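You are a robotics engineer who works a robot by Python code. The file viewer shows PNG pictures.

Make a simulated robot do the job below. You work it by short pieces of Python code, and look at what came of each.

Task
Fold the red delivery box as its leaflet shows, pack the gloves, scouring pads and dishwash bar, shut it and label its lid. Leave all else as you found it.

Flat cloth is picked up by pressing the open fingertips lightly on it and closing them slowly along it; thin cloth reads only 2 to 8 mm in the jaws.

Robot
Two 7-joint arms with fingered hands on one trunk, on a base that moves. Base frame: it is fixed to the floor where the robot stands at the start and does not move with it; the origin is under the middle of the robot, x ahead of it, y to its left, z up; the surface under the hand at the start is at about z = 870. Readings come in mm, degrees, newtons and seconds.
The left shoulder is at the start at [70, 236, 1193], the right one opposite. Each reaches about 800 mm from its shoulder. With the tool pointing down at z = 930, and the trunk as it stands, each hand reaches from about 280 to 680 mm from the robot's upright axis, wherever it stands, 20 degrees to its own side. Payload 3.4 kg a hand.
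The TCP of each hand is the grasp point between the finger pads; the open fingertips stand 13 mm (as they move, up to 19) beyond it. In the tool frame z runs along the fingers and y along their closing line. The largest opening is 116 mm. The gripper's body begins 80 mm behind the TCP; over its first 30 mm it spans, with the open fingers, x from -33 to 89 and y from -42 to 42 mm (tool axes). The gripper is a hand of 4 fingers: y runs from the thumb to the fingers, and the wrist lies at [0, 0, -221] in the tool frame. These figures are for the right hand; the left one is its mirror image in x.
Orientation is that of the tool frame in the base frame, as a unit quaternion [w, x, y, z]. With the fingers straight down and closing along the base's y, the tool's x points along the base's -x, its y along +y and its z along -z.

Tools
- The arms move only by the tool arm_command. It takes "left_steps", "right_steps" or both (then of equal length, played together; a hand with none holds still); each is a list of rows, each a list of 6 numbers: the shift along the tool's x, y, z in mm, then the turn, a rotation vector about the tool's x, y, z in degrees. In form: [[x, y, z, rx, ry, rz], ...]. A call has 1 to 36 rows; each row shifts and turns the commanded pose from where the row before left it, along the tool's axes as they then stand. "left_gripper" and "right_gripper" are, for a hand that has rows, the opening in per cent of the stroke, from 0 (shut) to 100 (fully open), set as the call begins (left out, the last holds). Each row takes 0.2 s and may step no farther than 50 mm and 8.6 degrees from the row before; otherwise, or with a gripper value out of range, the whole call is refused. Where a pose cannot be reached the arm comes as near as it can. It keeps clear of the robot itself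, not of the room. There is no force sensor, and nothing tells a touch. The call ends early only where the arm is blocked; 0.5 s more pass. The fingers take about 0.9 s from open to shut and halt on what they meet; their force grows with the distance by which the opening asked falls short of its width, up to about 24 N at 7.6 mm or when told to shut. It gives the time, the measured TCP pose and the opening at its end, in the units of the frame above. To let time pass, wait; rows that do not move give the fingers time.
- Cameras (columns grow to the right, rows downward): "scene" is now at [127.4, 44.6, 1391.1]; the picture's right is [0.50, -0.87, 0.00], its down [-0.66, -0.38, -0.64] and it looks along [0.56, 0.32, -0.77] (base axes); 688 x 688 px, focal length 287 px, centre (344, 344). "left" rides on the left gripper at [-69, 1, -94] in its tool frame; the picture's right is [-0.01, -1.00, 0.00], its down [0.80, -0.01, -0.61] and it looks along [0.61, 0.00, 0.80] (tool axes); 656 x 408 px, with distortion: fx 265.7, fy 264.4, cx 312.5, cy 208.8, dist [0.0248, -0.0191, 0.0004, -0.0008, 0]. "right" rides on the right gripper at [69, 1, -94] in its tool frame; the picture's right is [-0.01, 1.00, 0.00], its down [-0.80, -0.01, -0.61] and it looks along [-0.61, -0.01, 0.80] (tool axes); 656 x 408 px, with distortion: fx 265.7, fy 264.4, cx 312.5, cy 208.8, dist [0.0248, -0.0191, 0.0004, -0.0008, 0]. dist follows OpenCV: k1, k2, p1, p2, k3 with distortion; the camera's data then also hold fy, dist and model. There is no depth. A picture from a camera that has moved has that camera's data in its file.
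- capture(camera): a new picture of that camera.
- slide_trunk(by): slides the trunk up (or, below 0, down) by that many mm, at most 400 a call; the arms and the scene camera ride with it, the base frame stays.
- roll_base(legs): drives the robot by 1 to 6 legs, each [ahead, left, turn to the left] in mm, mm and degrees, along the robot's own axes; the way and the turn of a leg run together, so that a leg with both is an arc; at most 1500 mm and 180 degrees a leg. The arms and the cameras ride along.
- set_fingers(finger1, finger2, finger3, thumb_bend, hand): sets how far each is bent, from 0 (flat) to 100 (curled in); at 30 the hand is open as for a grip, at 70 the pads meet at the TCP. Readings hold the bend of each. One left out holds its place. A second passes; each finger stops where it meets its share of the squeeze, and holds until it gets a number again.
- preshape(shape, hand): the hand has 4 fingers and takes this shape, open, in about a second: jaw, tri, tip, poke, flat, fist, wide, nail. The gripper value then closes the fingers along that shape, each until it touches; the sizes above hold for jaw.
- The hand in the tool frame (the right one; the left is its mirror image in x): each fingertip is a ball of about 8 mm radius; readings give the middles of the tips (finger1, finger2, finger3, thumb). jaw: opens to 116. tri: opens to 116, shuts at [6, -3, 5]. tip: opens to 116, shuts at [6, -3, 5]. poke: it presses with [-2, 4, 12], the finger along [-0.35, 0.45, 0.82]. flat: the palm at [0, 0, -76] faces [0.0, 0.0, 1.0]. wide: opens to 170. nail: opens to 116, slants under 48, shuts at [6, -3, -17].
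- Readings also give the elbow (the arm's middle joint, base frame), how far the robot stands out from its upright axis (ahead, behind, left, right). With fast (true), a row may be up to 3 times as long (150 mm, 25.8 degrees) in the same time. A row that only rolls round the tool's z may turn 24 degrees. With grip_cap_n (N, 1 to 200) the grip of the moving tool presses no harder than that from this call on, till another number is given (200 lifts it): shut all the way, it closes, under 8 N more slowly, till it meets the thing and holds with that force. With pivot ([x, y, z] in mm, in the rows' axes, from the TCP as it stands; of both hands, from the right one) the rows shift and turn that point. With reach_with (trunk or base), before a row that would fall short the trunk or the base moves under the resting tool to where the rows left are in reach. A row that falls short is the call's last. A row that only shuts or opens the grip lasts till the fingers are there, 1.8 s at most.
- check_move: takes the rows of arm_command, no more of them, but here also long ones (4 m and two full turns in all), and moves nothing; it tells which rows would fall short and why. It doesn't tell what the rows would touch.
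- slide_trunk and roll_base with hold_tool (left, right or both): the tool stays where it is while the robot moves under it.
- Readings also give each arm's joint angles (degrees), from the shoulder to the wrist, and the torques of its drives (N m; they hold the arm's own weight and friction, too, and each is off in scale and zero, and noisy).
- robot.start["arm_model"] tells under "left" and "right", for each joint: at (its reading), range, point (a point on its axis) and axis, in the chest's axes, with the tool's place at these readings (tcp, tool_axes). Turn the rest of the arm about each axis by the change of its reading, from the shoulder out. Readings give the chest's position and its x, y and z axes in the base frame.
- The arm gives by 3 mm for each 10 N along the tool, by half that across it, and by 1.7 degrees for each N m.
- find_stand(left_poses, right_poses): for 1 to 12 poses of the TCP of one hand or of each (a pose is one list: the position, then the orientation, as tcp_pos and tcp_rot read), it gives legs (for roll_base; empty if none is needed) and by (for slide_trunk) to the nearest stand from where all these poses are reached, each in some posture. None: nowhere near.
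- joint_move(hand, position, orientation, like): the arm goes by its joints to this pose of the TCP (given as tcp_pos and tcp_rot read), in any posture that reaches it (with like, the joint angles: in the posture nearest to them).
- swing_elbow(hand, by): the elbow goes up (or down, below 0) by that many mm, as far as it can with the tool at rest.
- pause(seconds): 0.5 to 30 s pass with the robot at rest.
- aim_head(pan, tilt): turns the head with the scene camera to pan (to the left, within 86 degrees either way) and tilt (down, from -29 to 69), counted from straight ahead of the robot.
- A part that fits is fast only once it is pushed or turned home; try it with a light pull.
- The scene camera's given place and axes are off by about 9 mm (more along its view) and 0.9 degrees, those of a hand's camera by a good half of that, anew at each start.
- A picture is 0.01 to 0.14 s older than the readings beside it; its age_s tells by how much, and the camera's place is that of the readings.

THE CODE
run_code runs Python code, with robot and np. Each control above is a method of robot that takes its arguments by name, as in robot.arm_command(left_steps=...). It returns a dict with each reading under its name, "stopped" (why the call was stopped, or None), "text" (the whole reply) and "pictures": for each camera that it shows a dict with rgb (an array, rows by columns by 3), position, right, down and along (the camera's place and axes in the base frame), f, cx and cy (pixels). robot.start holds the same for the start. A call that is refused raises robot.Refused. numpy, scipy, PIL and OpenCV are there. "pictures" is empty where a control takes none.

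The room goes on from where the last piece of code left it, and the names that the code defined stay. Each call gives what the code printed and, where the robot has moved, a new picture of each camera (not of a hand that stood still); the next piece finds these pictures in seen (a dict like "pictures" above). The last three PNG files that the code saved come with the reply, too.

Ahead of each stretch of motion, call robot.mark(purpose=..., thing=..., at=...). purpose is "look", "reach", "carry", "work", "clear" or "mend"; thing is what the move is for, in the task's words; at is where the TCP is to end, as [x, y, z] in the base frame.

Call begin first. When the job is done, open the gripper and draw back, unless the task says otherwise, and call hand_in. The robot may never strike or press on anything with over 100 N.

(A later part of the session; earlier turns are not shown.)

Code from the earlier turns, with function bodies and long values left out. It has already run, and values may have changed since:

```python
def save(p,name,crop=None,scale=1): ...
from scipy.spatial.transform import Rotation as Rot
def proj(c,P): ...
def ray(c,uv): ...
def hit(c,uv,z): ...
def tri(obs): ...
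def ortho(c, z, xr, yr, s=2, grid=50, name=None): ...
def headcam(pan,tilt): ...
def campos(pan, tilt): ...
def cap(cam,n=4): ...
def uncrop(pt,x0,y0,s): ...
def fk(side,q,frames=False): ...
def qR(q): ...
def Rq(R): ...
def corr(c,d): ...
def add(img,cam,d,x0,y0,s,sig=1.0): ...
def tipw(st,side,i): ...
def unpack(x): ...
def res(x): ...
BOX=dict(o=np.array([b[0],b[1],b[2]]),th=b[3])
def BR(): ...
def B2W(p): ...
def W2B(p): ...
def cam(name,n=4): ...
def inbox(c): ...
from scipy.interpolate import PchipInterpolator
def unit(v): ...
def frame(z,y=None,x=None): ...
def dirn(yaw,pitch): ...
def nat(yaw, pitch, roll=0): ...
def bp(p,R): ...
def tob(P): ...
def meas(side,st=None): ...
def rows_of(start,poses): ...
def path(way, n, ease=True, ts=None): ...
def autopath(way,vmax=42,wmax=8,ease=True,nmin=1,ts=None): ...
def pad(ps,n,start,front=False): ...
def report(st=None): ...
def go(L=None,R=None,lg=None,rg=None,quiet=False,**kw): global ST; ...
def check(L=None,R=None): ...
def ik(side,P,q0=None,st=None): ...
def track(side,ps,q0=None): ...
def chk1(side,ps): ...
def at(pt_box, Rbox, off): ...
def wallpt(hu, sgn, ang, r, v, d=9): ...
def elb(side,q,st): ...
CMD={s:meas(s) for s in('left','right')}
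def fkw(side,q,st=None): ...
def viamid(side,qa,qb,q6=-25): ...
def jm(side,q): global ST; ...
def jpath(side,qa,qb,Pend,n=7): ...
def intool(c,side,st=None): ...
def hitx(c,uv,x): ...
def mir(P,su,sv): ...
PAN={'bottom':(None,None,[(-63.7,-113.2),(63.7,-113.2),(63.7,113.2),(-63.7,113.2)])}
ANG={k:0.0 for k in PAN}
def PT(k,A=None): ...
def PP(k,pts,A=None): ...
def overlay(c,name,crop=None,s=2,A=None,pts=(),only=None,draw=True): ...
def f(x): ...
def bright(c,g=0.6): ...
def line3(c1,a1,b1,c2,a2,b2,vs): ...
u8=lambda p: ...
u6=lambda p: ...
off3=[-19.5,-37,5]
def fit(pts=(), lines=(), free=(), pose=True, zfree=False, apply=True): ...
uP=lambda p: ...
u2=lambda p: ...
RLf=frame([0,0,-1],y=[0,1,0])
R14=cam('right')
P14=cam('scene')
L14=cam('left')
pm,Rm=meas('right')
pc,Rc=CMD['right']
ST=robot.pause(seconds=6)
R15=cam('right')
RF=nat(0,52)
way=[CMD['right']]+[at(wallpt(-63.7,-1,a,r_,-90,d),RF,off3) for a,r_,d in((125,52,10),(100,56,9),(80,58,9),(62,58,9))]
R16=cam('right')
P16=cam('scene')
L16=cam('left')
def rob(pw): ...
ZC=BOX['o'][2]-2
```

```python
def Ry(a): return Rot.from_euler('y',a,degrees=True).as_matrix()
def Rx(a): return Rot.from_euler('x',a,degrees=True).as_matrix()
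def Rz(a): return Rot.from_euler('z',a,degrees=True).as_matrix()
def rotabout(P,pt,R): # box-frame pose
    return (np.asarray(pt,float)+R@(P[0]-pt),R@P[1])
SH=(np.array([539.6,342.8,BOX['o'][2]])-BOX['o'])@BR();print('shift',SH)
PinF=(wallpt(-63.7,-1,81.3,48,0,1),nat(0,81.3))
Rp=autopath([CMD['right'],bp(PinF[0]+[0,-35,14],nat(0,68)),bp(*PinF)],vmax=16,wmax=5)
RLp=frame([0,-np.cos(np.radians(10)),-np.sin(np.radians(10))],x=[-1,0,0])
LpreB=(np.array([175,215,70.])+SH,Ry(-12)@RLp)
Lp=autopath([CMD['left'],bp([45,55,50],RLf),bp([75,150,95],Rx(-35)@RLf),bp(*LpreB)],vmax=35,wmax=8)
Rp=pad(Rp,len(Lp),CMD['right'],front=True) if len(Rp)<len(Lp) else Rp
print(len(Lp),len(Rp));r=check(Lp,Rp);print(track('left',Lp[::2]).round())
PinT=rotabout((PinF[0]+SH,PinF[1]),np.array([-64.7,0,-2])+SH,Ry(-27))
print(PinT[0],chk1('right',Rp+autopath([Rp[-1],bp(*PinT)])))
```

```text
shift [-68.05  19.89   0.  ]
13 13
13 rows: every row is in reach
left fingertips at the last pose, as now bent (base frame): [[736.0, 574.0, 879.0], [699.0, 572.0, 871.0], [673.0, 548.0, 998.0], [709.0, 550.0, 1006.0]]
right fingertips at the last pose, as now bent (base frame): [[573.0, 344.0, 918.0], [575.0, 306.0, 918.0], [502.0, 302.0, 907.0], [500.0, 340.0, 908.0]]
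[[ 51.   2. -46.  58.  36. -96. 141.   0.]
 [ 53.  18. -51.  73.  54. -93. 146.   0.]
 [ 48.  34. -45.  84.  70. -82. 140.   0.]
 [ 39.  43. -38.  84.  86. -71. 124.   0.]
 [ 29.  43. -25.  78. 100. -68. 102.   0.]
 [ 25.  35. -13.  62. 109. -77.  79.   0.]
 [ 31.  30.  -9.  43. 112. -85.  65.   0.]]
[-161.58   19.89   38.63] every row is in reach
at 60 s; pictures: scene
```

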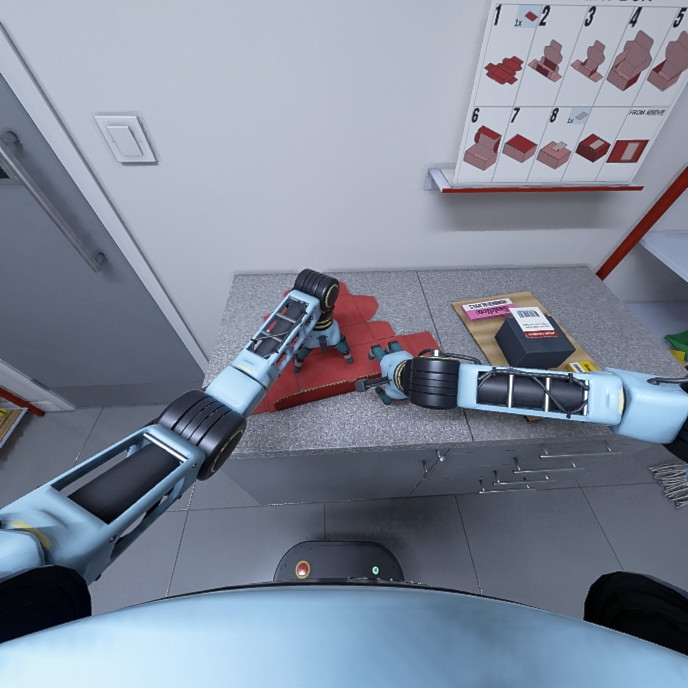

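```python
robot.mark(purpose="reach",thing="red delivery box (front wall as a handle, lid's left side)",at=list(map(float,Rp[-1][0])))
go(L=Lp[:2],R=Rp[:2],quiet=True)
go(L=Lp[2:],R=Rp[2:],lg=36,quiet=True)
go(R=[CMD['right']],rg=0)
mid=rotabout((PinF[0]+SH*0.55,PinF[1]),np.array([-64.7,0,-2])+SH*0.55,Ry(-14))
Rp=autopath([CMD['right'],bp(mid[0]+[0,0,1],mid[1]),bp(*PinT)],vmax=16,wmax=5)
robot.mark(purpose="work",thing="red delivery box (draw it nearer and tilt it)",at=list(map(float,Rp[-1][0])))
go(R=Rp)
BOX['o']=B2W(SH)
L17=cam('left');P17=cam('scene');R17=cam('right')
overlay(L17,'a.png',s=2,draw=False);overlay(P17,'b.png',(170,270,490,500),4.5,draw=False)
```

```text
t 68.7 stopped None
left tcp(box) [107.36 235.32  70.2 ] err(box) [0.41 0.43 0.2 ] rot err [ 0.    0.02 -0.11] w 41.9 jaw [56.0, 56.0, 56.0, 55.0]
   tips tool [[-18.8, 29.0, 5.2], [18.9, 29.4, 4.9], [18.8, -28.8, 5.2], [-17.7, -28.9, 3.7]]
   tips box [[131.9, 235.2, 45.3], [95.1, 235.6, 37.1], [83.3, 225.2, 93.2], [118.9, 226.6, 101.1]]
   q [31.2, 14.0, 27.0, 48.0, 75.7, -99.4, 67.5] tau [9.83, 3.72, 0.43, 4.99, 0.91, -0.11, -0.06]
right tcp(box) [-71.25  -0.48  47.2 ] err(box) [ 0.7  -0.48 -0.09] rot err [0.02 0.02 0.11] w 0.0 jaw [71.0, 71.0, 71.0, 72.0]
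   tips tool [[19.0, 7.0, 4.5], [-20.0, 7.1, 4.0], [-17.9, -6.0, 4.3], [19.1, -6.1, 4.4]]
   tips box [[-63.7, 18.5, 43.8], [-63.6, -20.5, 44.3], [-76.5, -18.4, 42.0], [-76.7, 18.6, 41.9]]
   q [70.0, 23.2, -89.8, 97.9, 63.1, -80.5, 59.9] tau [11.76, 0.68, 6.92, 1.88, -0.09, -0.13, 0.1]
t 70.9 stopped None
left tcp(box) [107.15 235.13  70.2 ] err(box) [0.2  0.24 0.2 ] rot err [ 0.    0.02 -0.11] w 41.9 jaw [56.0, 56.0, 56.0, 55.0]
   tips tool [[-18.8, 29.0, 5.2], [18.9, 29.4, 4.9], [18.8, -28.8, 5.2], [-17.7, -28.9, 3.7]]
   tips box [[131.7, 235.0, 45.3], [94.8, 235.4, 37.1], [83.0, 225.1, 93.2], [118.7, 226.4, 101.1]]
   q [31.4, 14.1, 26.9, 47.2, 75.6, -99.3, 67.0] tau [10.32, 4.39, 0.38, 5.05, 0.91, -0.12, -0.02]
right tcp(box) [-162.23   20.42   38.5 ] err(box) [-0.65  0.53 -0.13] rot err [-0.1   0.19 -0.13] w 0.0 jaw [70.0, 71.0, 71.0, 72.0]
   tips tool [[19.0, 7.0, 4.5], [-20.0, 7.1, 4.0], [-18.9, -5.3, 4.0], [19.5, -4.7, 2.7]]
   tips box [[-153.9, 39.4, 38.9], [-154.2, 0.4, 39.4], [-164.3, 1.5, 32.2], [-164.4, 39.9, 33.5]]
   q [61.3, 32.8, -105.5, 130.4, 15.3, -83.3, 90.9] tau [7.75, 0.82, 5.03, 3.42, -0.41, -0.16, 0.05]
at 71 s; pictures: scene, right, left, a.png, b.png
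```

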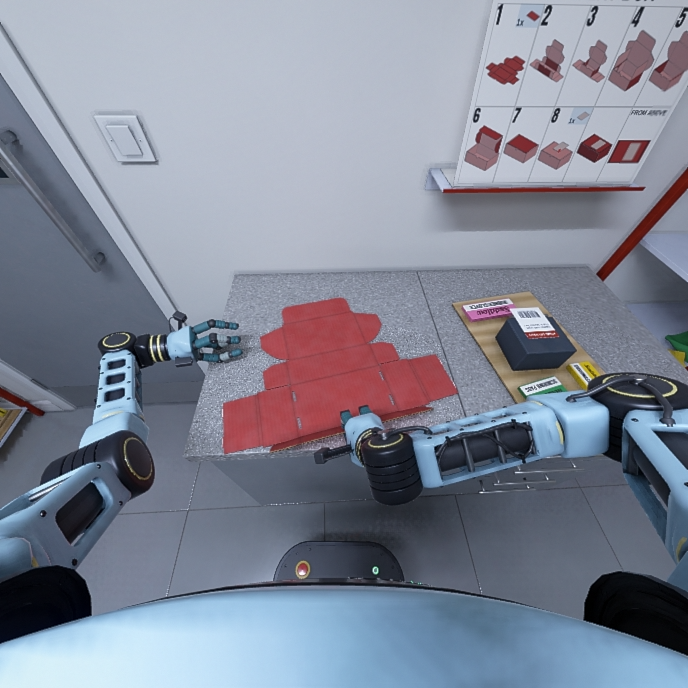

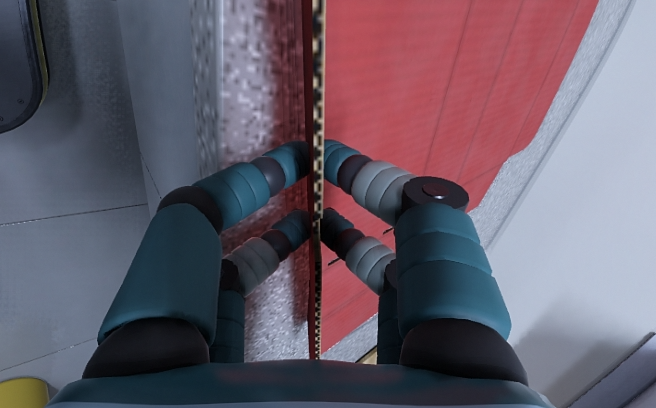

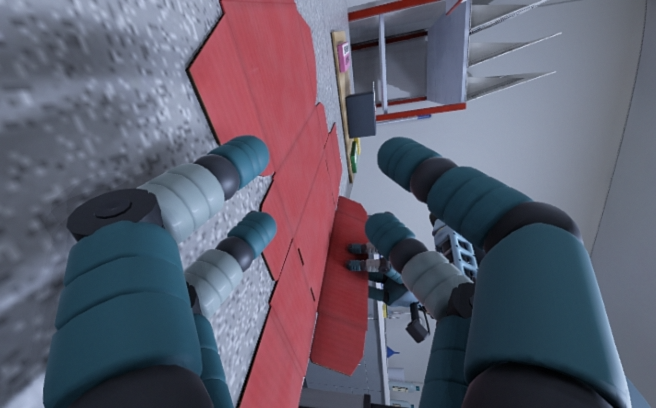

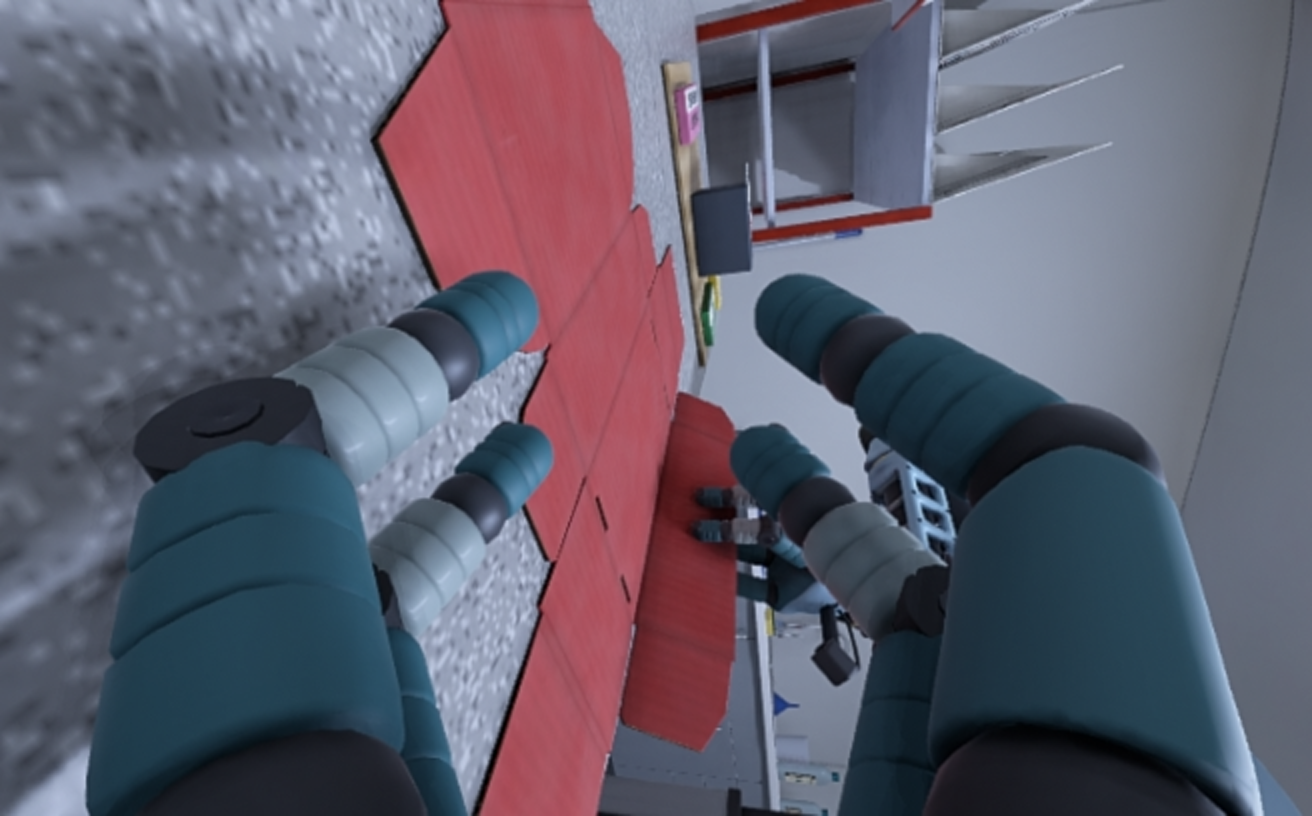

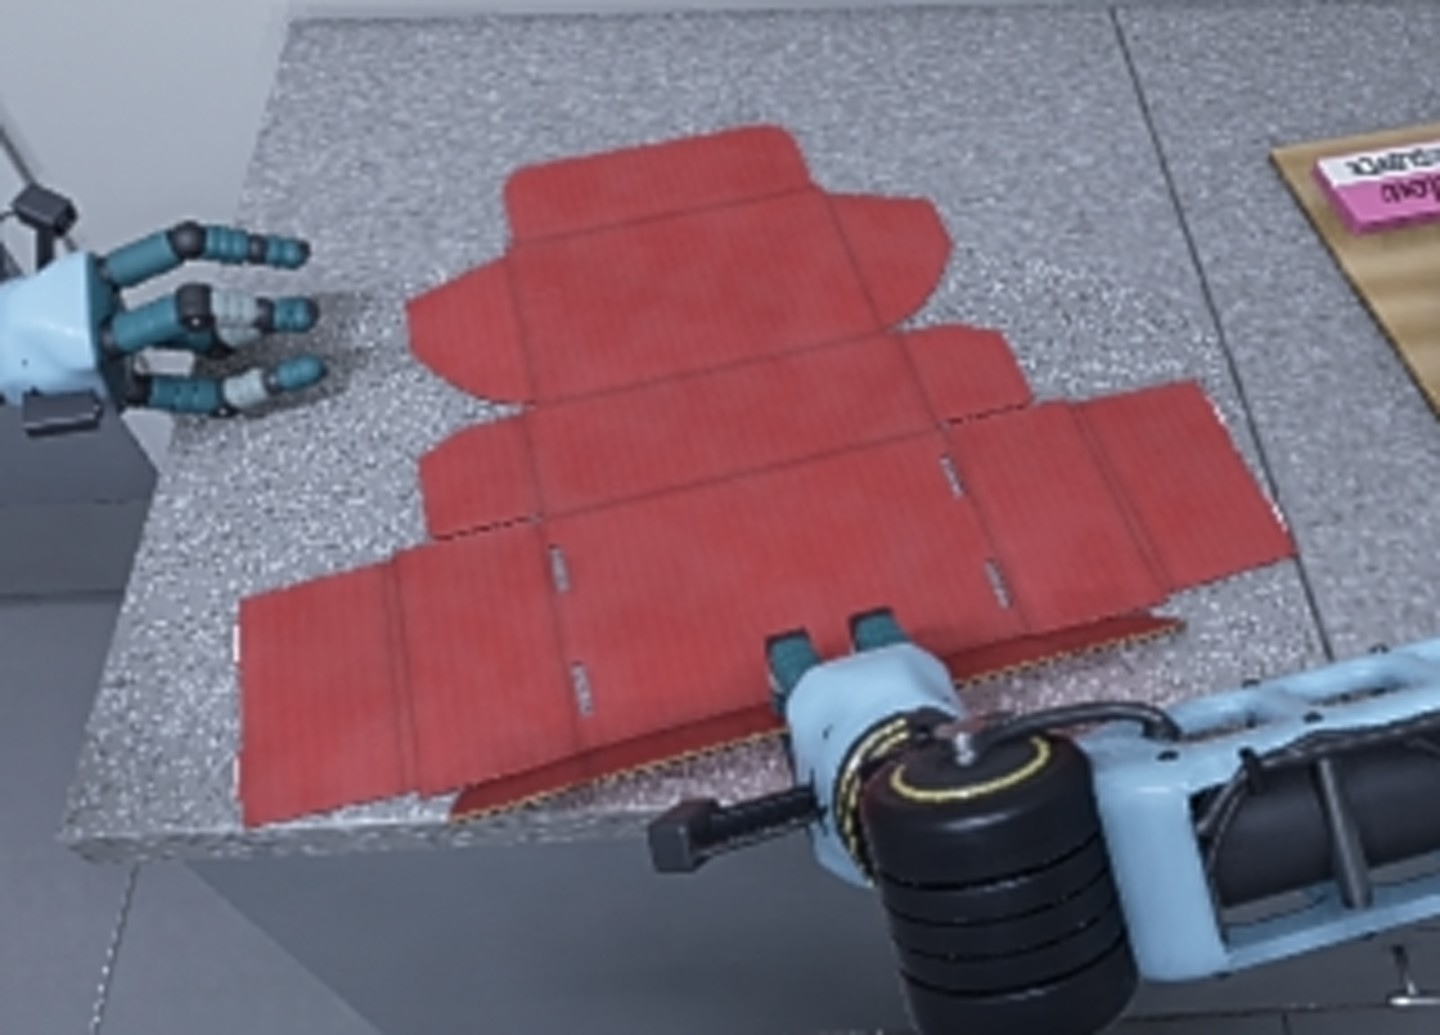

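```python
ANG['tilt']=0.0;ANG['roll']=0.0
def PT(k,A=None):
    A=A or ANG;par,h,_=PAN[k]
    if par is None:
        p=np.array([-64.7,0,-1.]);R=Rx(A['roll'])@Ry(-A['tilt']);E=np.eye(4);E[:3,:3]=R;E[:3,3]=p-R@p;return E
    p=np.array([*h[0],-1.]);R=Rot.from_rotvec(np.radians(A[k])*np.array([*h[1],0.])).as_matrix()
    E=np.eye(4);E[:3,:3]=R;E[:3,3]=p-R@p;return PT(par,A)@E
uq=lambda p:uncrop(p,170,270,4.5)
ANG.update(front=55,tilt=3)
fit([(P17,'inL',(58,264.4),uq((239,601))),(P17,'inL',(-58,264.4),uq((246,828))),(P17,'inR',(58,-264.4),uq((1197,380))),(P17,'inR',(-58,-264.4),uq((1295,553))),(P17,'bottom',(47,107),uq((555,547))),(P17,'bottom',(-47,107),uq((587,714))),(P17,'bottom',(47,-107),uq((945,456))),(P17,'bottom',(-47,-107),uq((1008,606))),
(P17,'wingL',(232,166),uq((407,302))),(P17,'wingR',(232,-166),uq((932,202))),(P17,'earBL',(119.5,170),uq((419,460))),(P17,'earFL',(-119.5,170),uq((452,817))),(P17,'earFR',(-119.5,-170),uq((1186,622))),
(L17,'wingL',(232,166),u2((378,141))),(L17,'earBL',(119.5,170),u2((525,418))),(L17,'lid',(139,103),u2((549,346))),(L17,'bottom',(47,107),u2((598,497))),(L17,'bottom',(20.6,107),u2((607,529))),(L17,'bottom',(-47,107),u2((629,601))),(L17,'outL',(65.3,187),u2((540,611))),(L17,'earFL',(-119.5,170),u2((703,751))),(L17,'earFL',(-69,169),u2((622,720))),(L17,'inR',(58,-264.4),u2((668,247)))],
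free=['tilt','front','back','lid','outL','outR'])
overlay(L17,'a.png',s=2);print(PP('lid',[(182,102),(262,0)]),PP('tuck',(328,0)),PP('wingL',(212,166)))
```

```text
shift(box) [-6.49 -1.08  0.  ] turn -0.49 {'tilt': np.float64(1.9), 'front': np.float64(58.4), 'back': np.float64(-3.1), 'lid': np.float64(1.0), 'outL': np.float64(-1.6), 'outR': np.float64(-1.2)}
 res [ 0.9 -0.9  1.  -0.3  0.1 -0.2  0.2  0.8  0.4 -1.4  0.5 -0.3  0.3 -1.1  0.2  0.   0.3 -0.8  0.6 -1.1  0.2 -1.5 -0.7 -1.   0.4 -0.2 -0.1  1.  -5.1 30.7  1.2
 -0.6 -0.2  0.6 -0.2  1.2 -1.6  1.2  0.1 -1.5 -2.   0.5 -1.7 -0.2 -0.  -1. ]
{'o': array([533.17, 341.4 , 869.8 ]), 'th': np.float64(2.332431783339144)}
[[181.92 102.     2.44]
 [261.92   0.     2.03]] [327.91   0.     1.7 ] [211.92 166.     2.29]
at 71 s; pictures: a.png
```

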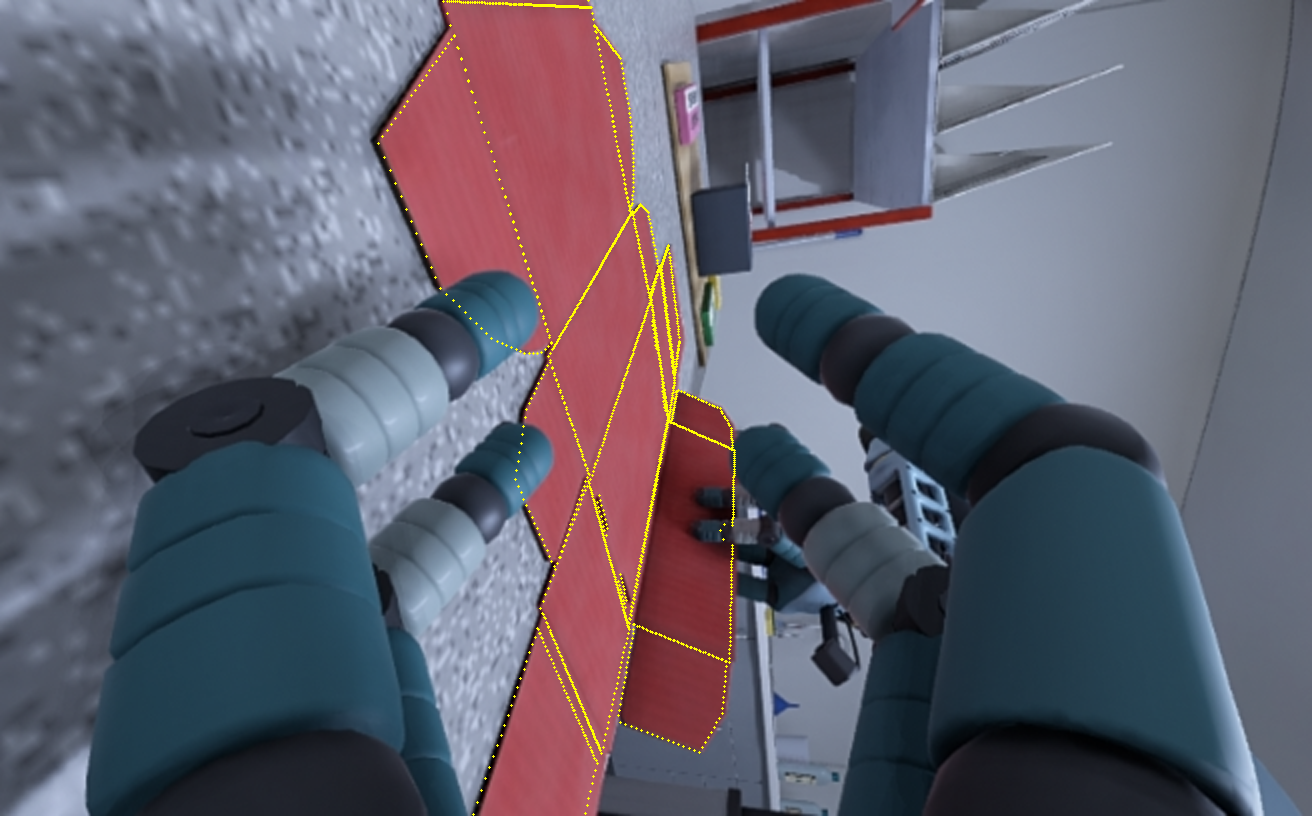

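```python
def pinF(cre,wall,r=47.5,v=0):
    # right hand pinching the front wall; cre=(u,h) of the crease, wall = angle over the counter
    a=np.radians(wall);return (np.array([cre[0]-r*np.cos(a),v,cre[1]+r*np.sin(a)]),nat(0,wall))
print(tob(CMD['right'])[0],PP('front',(-63.7-48,0)))
vR=tob(CMD['right'])[0][1]
Rp=autopath([CMD['right'],bp(*pinF((-59,60),66,v=vR)),bp(*pinF((-57,145),80,v=vR))],vmax=24,wmax=5)
print(chk1('right',Rp))
robot.mark(purpose="work",thing="red delivery box (lift it by the front wall)",at=list(map(float,Rp[-1][0])))
go(R=Rp)
L18=cam('left');P18=cam('scene')
overlay(L18,'a.png',s=2,draw=False);overlay(P18,'b.png',(170,270,490,500),4.5,draw=False)
```

```text
[-87.05   0.34  38.63] [-89.34   0.    39.63]
every row is in reach
t 73.1 stopped None
left tcp(box) [179.96 218.05  70.2 ] err(box) [0.3  0.44 0.2 ] rot err [ 0.    0.02 -0.11] w 41.9 jaw [56.0, 56.0, 56.0, 55.0]
   tips tool [[-18.8, 29.0, 5.2], [18.9, 29.4, 4.9], [18.8, -28.8, 5.2], [-17.7, -28.9, 3.7]]
   tips box [[204.5, 218.1, 45.3], [167.7, 218.3, 37.1], [155.9, 207.8, 93.2], [191.6, 209.5, 101.1]]
   q [31.2, 14.0, 27.0, 47.9, 75.6, -99.4, 67.4] tau [10.2, 4.13, 0.45, 4.55, 0.91, -0.15, -0.06]
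right tcp(box) [-64.29   0.81 192.4 ] err(box) [0.96 0.47 0.62] rot err [-0.04  0.26  0.02] w 0.0 jaw [71.0, 71.0, 71.0, 72.0]
   tips tool [[19.0, 7.0, 4.5], [-20.0, 7.1, 4.0], [-18.9, -5.3, 4.0], [19.5, -4.7, 2.7]]
   tips box [[-56.6, 19.8, 189.1], [-56.6, -19.2, 189.7], [-68.8, -18.1, 187.6], [-68.5, 20.3, 188.9]]
   q [78.0, 25.9, -75.8, 119.7, 75.1, -100.4, 73.8] tau [11.31, -0.05, 6.91, 0.62, -0.01, -0.16, 0.08]
at 73 s; pictures: scene, right, a.png, b.png
```

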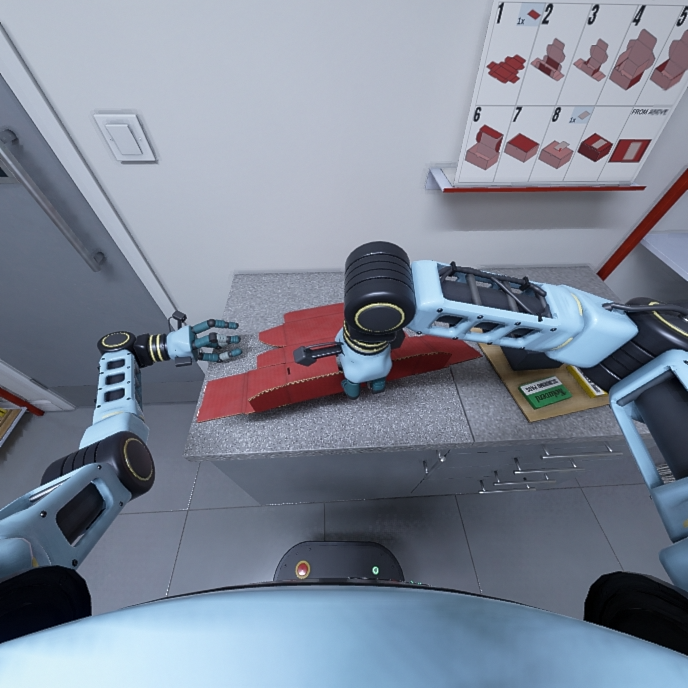

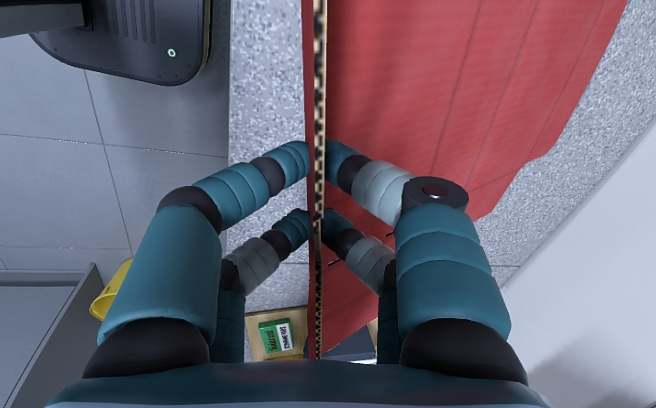

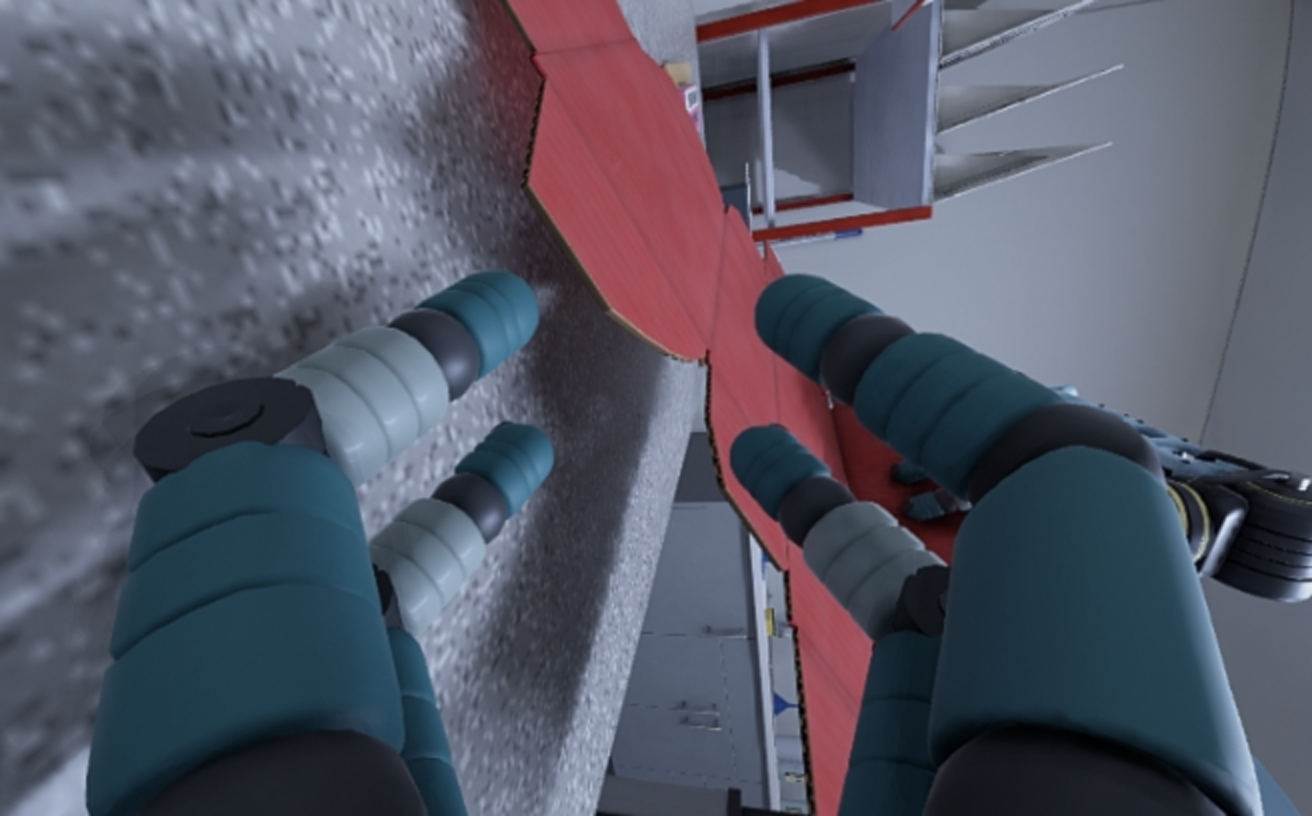

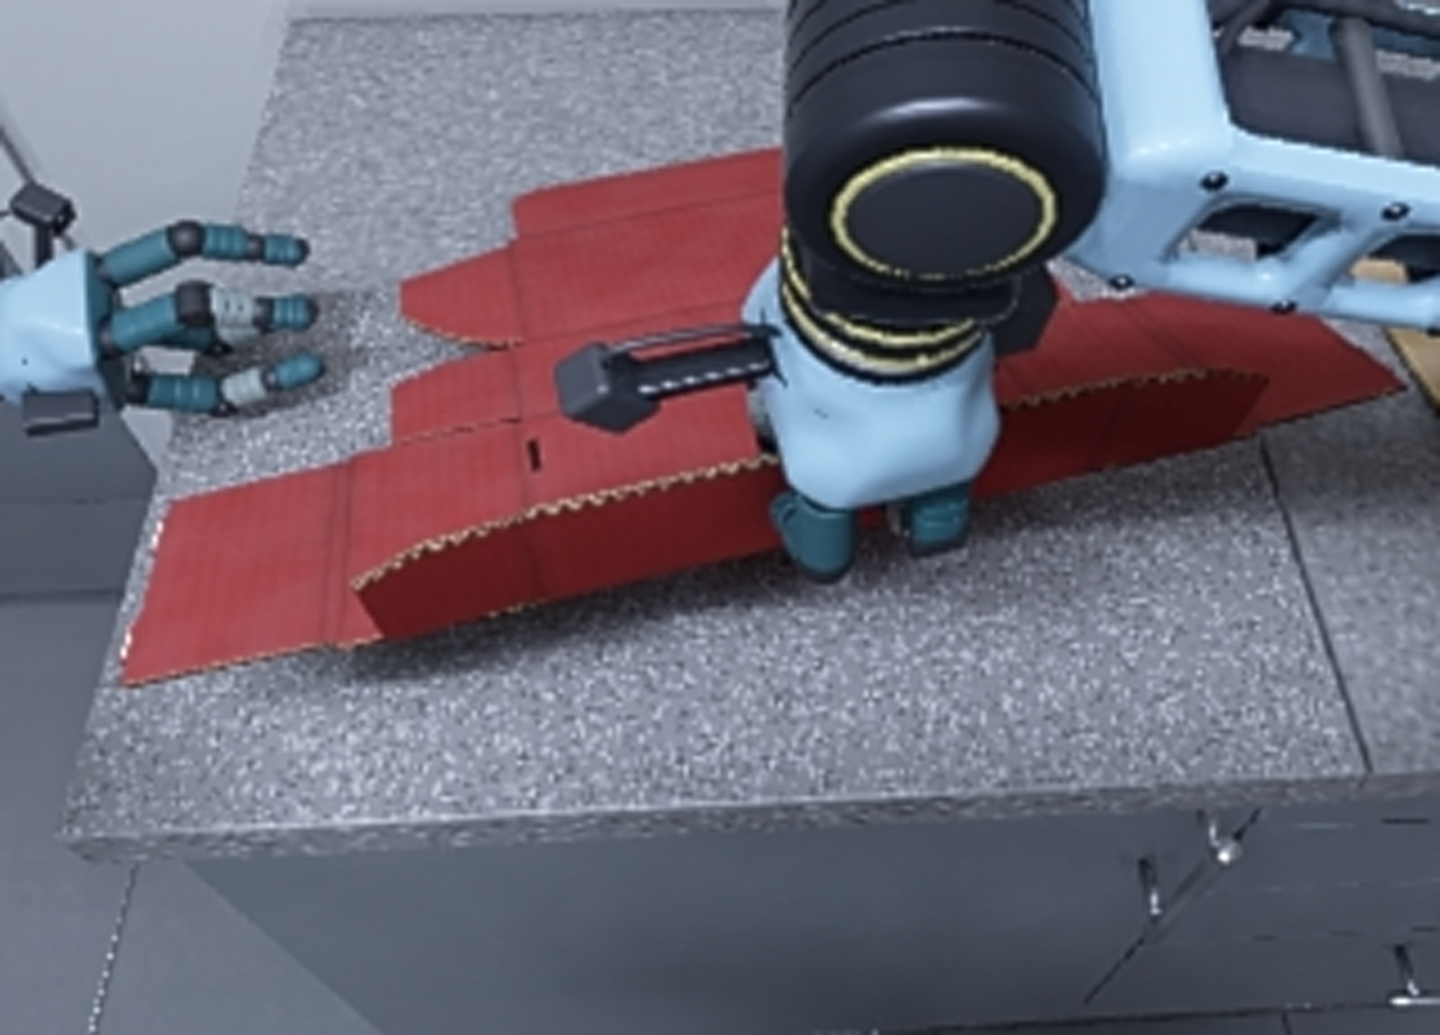

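```python
ANG['lift']=0.0
def PT(k,A=None):
    A=A or ANG;par,h,_=PAN[k]
    if par is None:
        p=np.array([-64.7,0,-1.]);R=Rx(A['roll'])@Ry(-A['tilt']);E=np.eye(4);E[:3,:3]=R;E[:3,3]=p-R@p+[0,0,A['lift']];return E
    p=np.array([*h[0],-1.]);R=Rot.from_rotvec(np.radians(A[k])*np.array([*h[1],0.])).as_matrix()
    E=np.eye(4);E[:3,:3]=R;E[:3,3]=p-R@p;return PT(par,A)@E
ANG.update(front=62,tilt=-20,lift=145,back=0,lid=0,outL=-8,outR=-8)
fit([(P18,'inL',(58,264.4),uq((166,506))),(P18,'inL',(-58,264.4),uq((122,686))),(P18,'inR',(-58,-264.4),uq((1407,388))),(P18,'bottom',(47,107),uq((532,439))),(P18,'bottom',(20.6,107),uq((535,471))),
(P18,'wingL',(232,166),uq((401,286))),(P18,'wingL',(193,166),uq((402,316))),(P18,'earBL',(119.5,170),uq((392,385))),(P18,'earFL',(-119.5,170),uq((355,584))),(P18,'earFR',(-119.5,-170),uq((1270,381))),(P18,'front',(-137.2,110),uq((530,512))),(P18,'lid',(139,103),uq((521,346))),
(L18,'wingL',(232,166),u2((529,184))),(L18,'wingL',(193,166),u2((611,309))),(L18,'earBL',(119.5,170),u2((723,486))),(L18,'lid',(139,103),u2((708,350))),(L18,'lid',(262,102.5),u2((532,60))),(L18,'outL',(65.3,187),u2((791,626))),(L18,'earBL',(69,169),u2((783,569))),(L18,'lid',(139,-103),u2((724,212)))],
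free=['tilt','lift','roll','front','back','lid','outL','outR','wingL'])
overlay(L18,'a.png',s=2);print(PP('lid',[(163,90),(201,90),(262,0)]),PP('tuck',(328,0)),PP('wingL',[(193,166),(232,166)]))
```

```text
shift(box) [ 2.82 -1.15  0.  ] turn -0.39 {'tilt': np.float64(-21.9), 'lift': np.float64(146.5), 'roll': np.float64(-0.0), 'front': np.float64(61.2), 'back': np.float64(0.2), 'lid': np.float64(-0.3), 'outL': np.float64(-0.1), 'outR': np.float64(0.4), 'wingL': np.float64(1.2)}
 res [ 1.7 -1.6  0.7 -0.1  0.6  0.1  0.3 -0.4  0.8 -0.2  0.2 -1.8 -0.1 -1.4  0.3 -0.5 -0.3 -0.7 -0.6 -0.2 -1.   1.9  1.2 -2.  -0.2  1.2  0.4  0.   0.2  1.5 -0.2
  0.1 -0.5 -1.1 -0.4 -1.8  0.2  3.1 -0.2  0.5]
{'o': array([536.03, 340.37, 869.8 ]), 'th': np.float64(1.9394035408021537)}
[[147.08  89.96  61.81]
 [182.33  89.96  47.61]
 [238.91  -0.05  24.84]] [300.12  -0.06   0.18] [[175.41 165.92  51.82]
 [211.59 165.92  37.24]]
at 73 s; pictures: a.png
```

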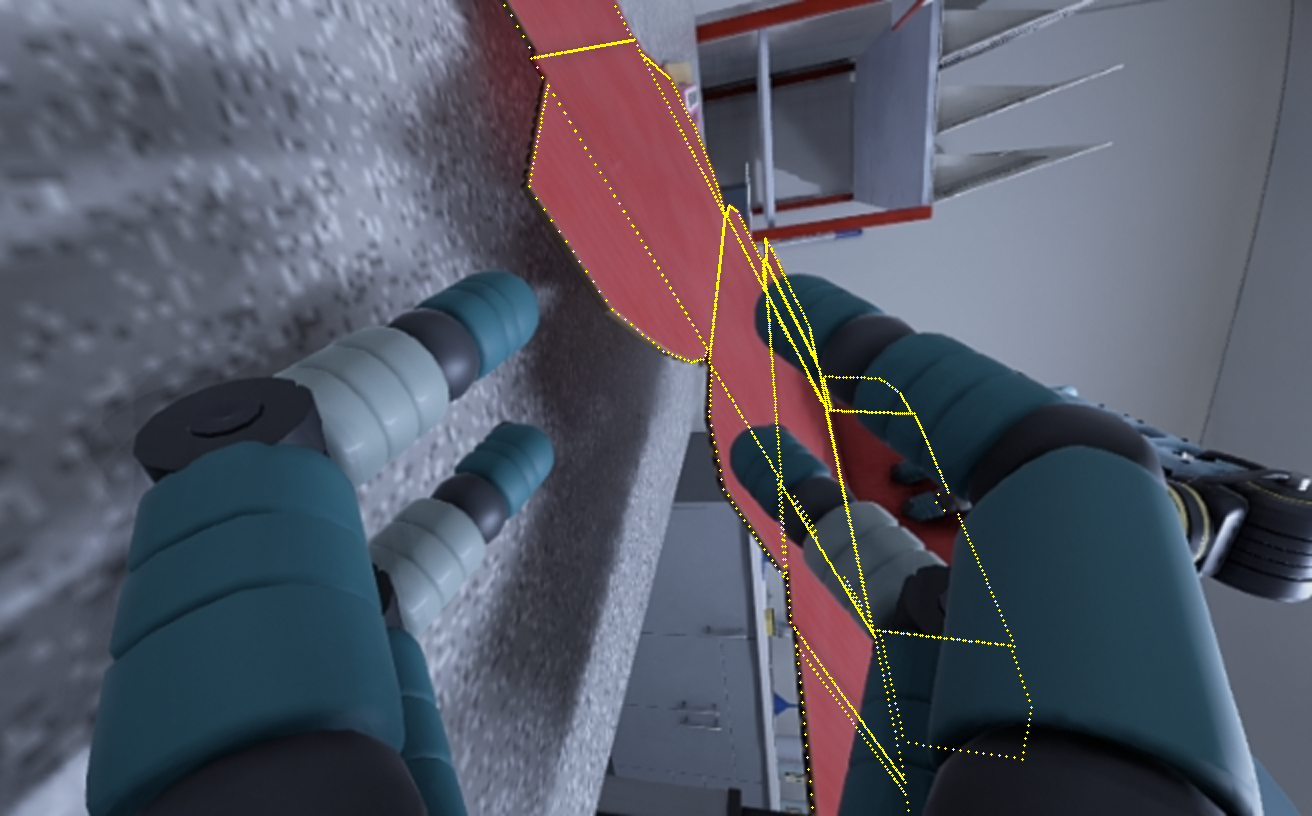

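```python
cone=12
Gl_R=frame([0,-np.cos(np.radians(cone)),-np.sin(np.radians(cone))],x=[-1,0,0])
def onpanel(k,p,R,A=None):
    T=PT(k,A);return (T[:3,:3]@np.asarray(p,float)+T[:3,3],T[:3,:3]@R)
g1=onpanel('lid',[182,186,9],Gl_R);g2=onpanel('lid',[182,130,5],Gl_R);g3=onpanel('lid',[182,95,2],Gl_R)
print(g1[0],g3[0])
Lp=autopath([CMD['left'],bp(*g1),bp(*g2),bp(*g3)],vmax=22,wmax=8);print(len(Lp),chk1('left',Lp))
for P in Lp:
    p_,R_=tob(P);print(p_.round(),'knuckles h',[(p_+R_@[x,42,-36])[2].round() for x in(-19,19)],'cam h',(p_+R_@[-80,0,-100])[2].round())
```

```text
[168.07 185.96  63.01] [165.45  94.96  56.56]
17 every row is in reach
[175. 220.  70.] knuckles h [np.float64(39.0), np.float64(32.0)] cam h 102.0
[174. 220.  70.] knuckles h [np.float64(38.0), np.float64(32.0)] cam h 99.0
[173. 218.  69.] knuckles h [np.float64(36.0), np.float64(33.0)] cam h 94.0
[172. 217.  69.] knuckles h [np.float64(35.0), np.float64(34.0)] cam h 89.0
[171. 214.  68.] knuckles h [np.float64(33.0), np.float64(34.0)] cam h 85.0
[171. 211.  67.] knuckles h [np.float64(32.0), np.float64(35.0)] cam h 80.0
[170. 208.  67.] knuckles h [np.float64(30.0), np.float64(35.0)] cam h 74.0
[169. 204.  66.] knuckles h [np.float64(29.0), np.float64(36.0)] cam h 69.0
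[169. 199.  65.] knuckles h [np.float64(27.0), np.float64(37.0)] cam h 64.0
[168. 193.  64.] knuckles h [np.float64(26.0), np.float64(38.0)] cam h 59.0
[168. 187.  63.] knuckles h [np.float64(25.0), np.float64(39.0)] cam h 54.0
[168. 177.  62.] knuckles h [np.float64(24.0), np.float64(38.0)] cam h 52.0
[167. 157.  61.] knuckles h [np.float64(23.0), np.float64(37.0)] cam h 50.0
[167. 135.  60.] knuckles h [np.float64(21.0), np.float64(36.0)] cam h 49.0
[166. 117.  58.] knuckles h [np.float64(20.0), np.float64(34.0)] cam h 48.0
[166. 102.  57.] knuckles h [np.float64(19.0), np.float64(33.0)] cam h 47.0
[165.  95.  57.] knuckles h [np.float64(18.0), np.float64(32.0)] cam h 46.0
at 73 s; pictures: scene
```

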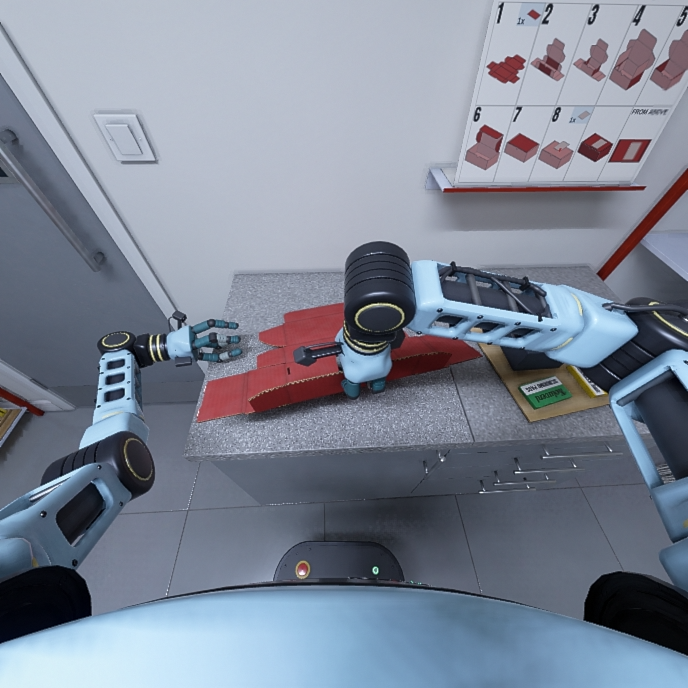

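```python
Lp=autopath([CMD['left'],bp(*g1),bp(*g2),bp(*g3)],vmax=30,wmax=8.4)
robot.mark(purpose="reach",thing="red delivery box (lid's left edge)",at=list(map(float,Lp[-1][0])))
go(L=Lp,lg=24,quiet=True)
L19=cam('left')
go(L=[CMD['left']],lg=0)
L20=cam('left');P20=cam('scene')
overlay(L19,'a.png',s=1.6);overlay(P20,'b.png',(170,270,490,500),4)
```

```text
t 78.5 stopped None
left tcp(box) [167.08  94.93  56.8 ] err(box) [ 1.63 -0.03  0.24] rot err [-0.19 -0.1   0.01] w 0.0 jaw [70.0, 70.0, 72.0, 71.0]
   tips tool [[-18.5, 6.8, 4.3], [18.1, 7.4, 4.3], [19.2, -5.6, 4.5], [-17.7, -4.9, 4.0]]
   tips box [[181.4, 92.1, 42.9], [147.3, 92.3, 56.0], [151.0, 89.4, 68.2], [185.0, 90.0, 53.9]]
   q [38.1, 4.1, 20.6, 39.5, 68.4, -92.9, 98.3] tau [11.09, 2.72, 0.39, 4.26, 0.58, 0.15, -0.03]
right tcp(box) [-68.55   0.65 192.1 ] err(box) [-0.47 -0.37  0.32] rot err [0.03 0.18 0.11] w 0.0 jaw [71.0, 71.0, 71.0, 72.0]
   tips tool [[19.0, 7.0, 4.5], [-20.0, 7.1, 4.0], [-18.9, -5.3, 4.0], [18.9, -5.0, 3.5]]
   tips box [[-61.0, 19.7, 188.9], [-60.7, -19.3, 189.4], [-72.9, -18.3, 187.2], [-73.0, 19.5, 187.8]]
   q [78.0, 25.9, -75.9, 119.8, 75.0, -100.3, 73.8] tau [10.5, 0.44, 6.52, 0.79, -0.02, -0.36, 0.06]
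at 78 s; pictures: scene, left, a.png, b.png
```

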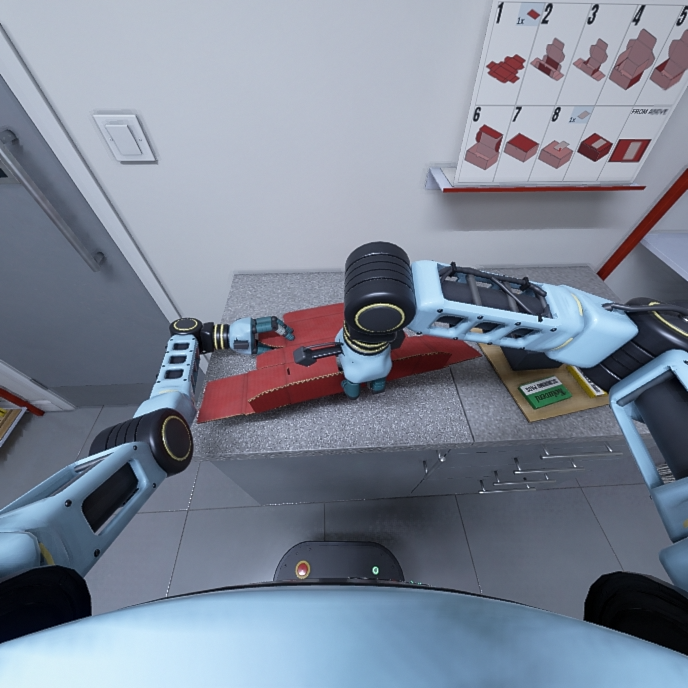

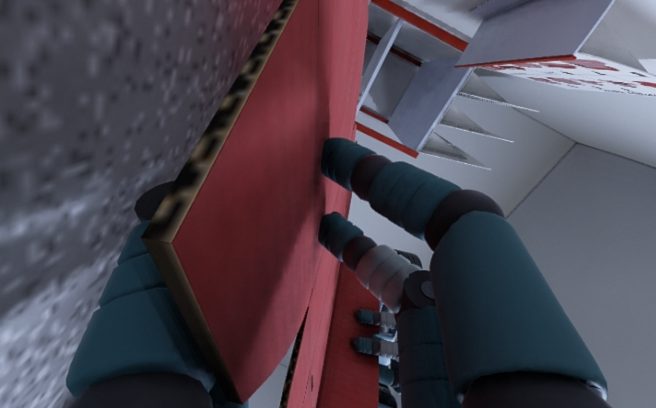

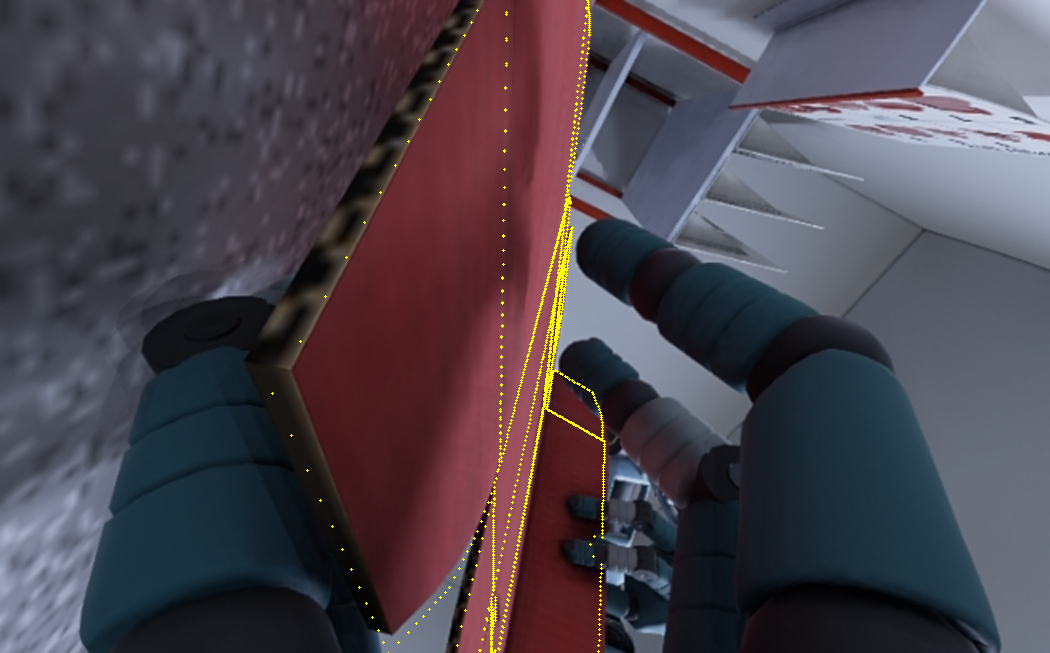

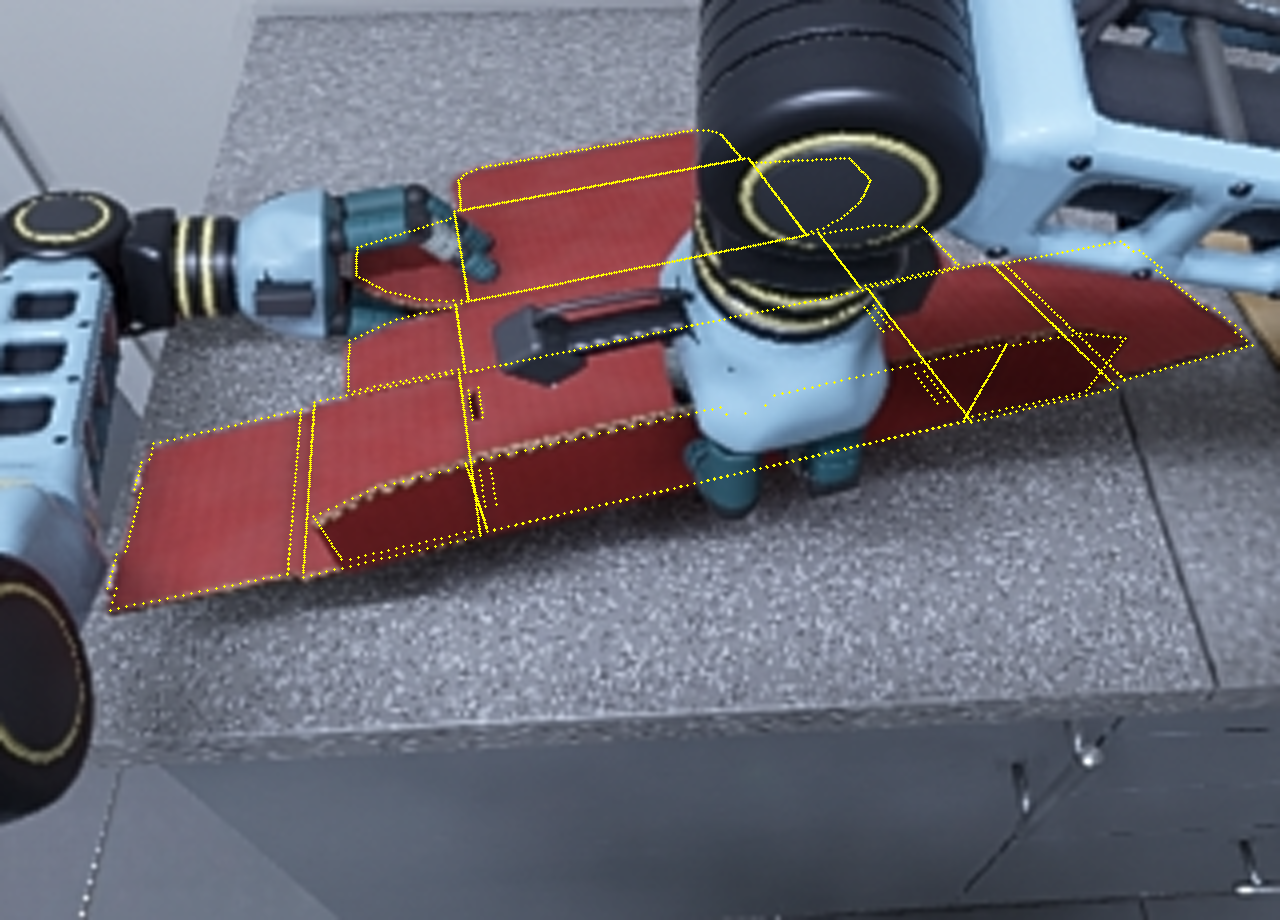

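```python
def grasp(k,side):
    T=PT(k);p,R=tob(CMD[side]);return (T[:3,:3].T@(p-T[:3,3]),T[:3,:3].T@R)
GRf=grasp('front','right');GLl=grasp('lid','left');print(GRf[0],GLl[0])
A0_=dict(ANG)
def conf(**kw):
    A=dict(A0_);A.update(roll=0);A.update(kw);return A
keysA=[(0,dict(lift=146.5,tilt=-21.9,front=61.2,back=0.2,lid=-0.3,dz=0)),(1,dict(lift=60,tilt=-9,front=76,back=27,lid=0,dz=0)),(2,dict(lift=0,tilt=0,front=87,back=55,lid=0,dz=0)),(3,dict(lift=0,tilt=0,front=87,back=95,lid=-4,dz=-1)),(4,dict(lift=0,tilt=0,front=87,back=132,lid=-38,dz=-2))]
def twopath(keys,ts,n):
    names=list(keys[0][1]);f=PchipInterpolator(np.array(ts)/ts[-1],[[k[1][q] for q in names] for k in keys])
    w=np.minimum(1,np.minimum(np.arange(1,n+1),np.arange(n,0,-1))/2.5);Ls=[];Rs=[]
    for s_ in np.clip(np.cumsum(w)/w.sum(),0,1):
        d=dict(zip(names,f(s_)));dz=d.pop('dz');A=conf(**d)
        l=onpanel('lid',*GLl,A);Ls.append(bp(l[0]+[0,0,dz],l[1]));Rs.append(bp(*onpanel('front',*GRf,A)))
    return Ls,Rs,A
Lp,Rp,Aend=twopath(keysA,[0,6,12,18,23],25)
rl=np.array(rows_of(CMD['left'],Lp));print(np.linalg.norm(rl[:,:3],axis=1).max(),np.linalg.norm(rl[:,3:],axis=1).max())
r=check(Lp,Rp);print(track('left',Lp[::3]).round());print([tob(P)[0].round() for P in Lp[::3]],tob(Rp[-1])[0])
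```

```text
[-110.53    1.01    0.34] [182.  95.   2.]
13.629749137645472 6.688123654330213
25 rows: every row is in reach
left fingertips at the last pose, as now bent (base frame): [[549.0, 434.0, 985.0], [551.0, 433.0, 948.0], [539.0, 431.0, 947.0], [536.0, 430.0, 984.0]]
right fingertips at the last pose, as now bent (base frame): [[478.0, 359.0, 913.0], [479.0, 321.0, 913.0], [467.0, 320.0, 912.0], [466.0, 358.0, 912.0]]
[[ 38.  11.   3.  38.  86. -87.  97.   0.]
 [ 34.  14.  -5.  46.  94. -80.  83.   0.]
 [ 28.  17.  -6.  58.  98. -73.  70.   0.]
 [ 19.  18.  -5.  70.  99. -68.  55.   0.]
 [ 11.  17.  -3.  82.  99. -64.  40.   0.]
 [  2.  16.  -1.  93. 100. -61.  24.   0.]
 [ -7.  14.   0. 100. 103. -60.   3.   0.]
 [-13.  14.   0. 104. 105. -59.  -7.   0.]
 [-16.  14.  -1. 105. 105. -58.  -6.   0.]]
[array([168.,  95.,  57.]), array([178.,  95.,  66.]), array([173.,  95.,  79.]), array([156.,  95.,  87.]), array([129.,  95.,  98.]), array([ 95.,  95., 113.]), array([ 55.,  95., 116.]), array([ 23.,  95., 108.]), array([ 8., 95., 96.])] [-64.81   1.01  45.83]
at 78 s; pictures: scene
```

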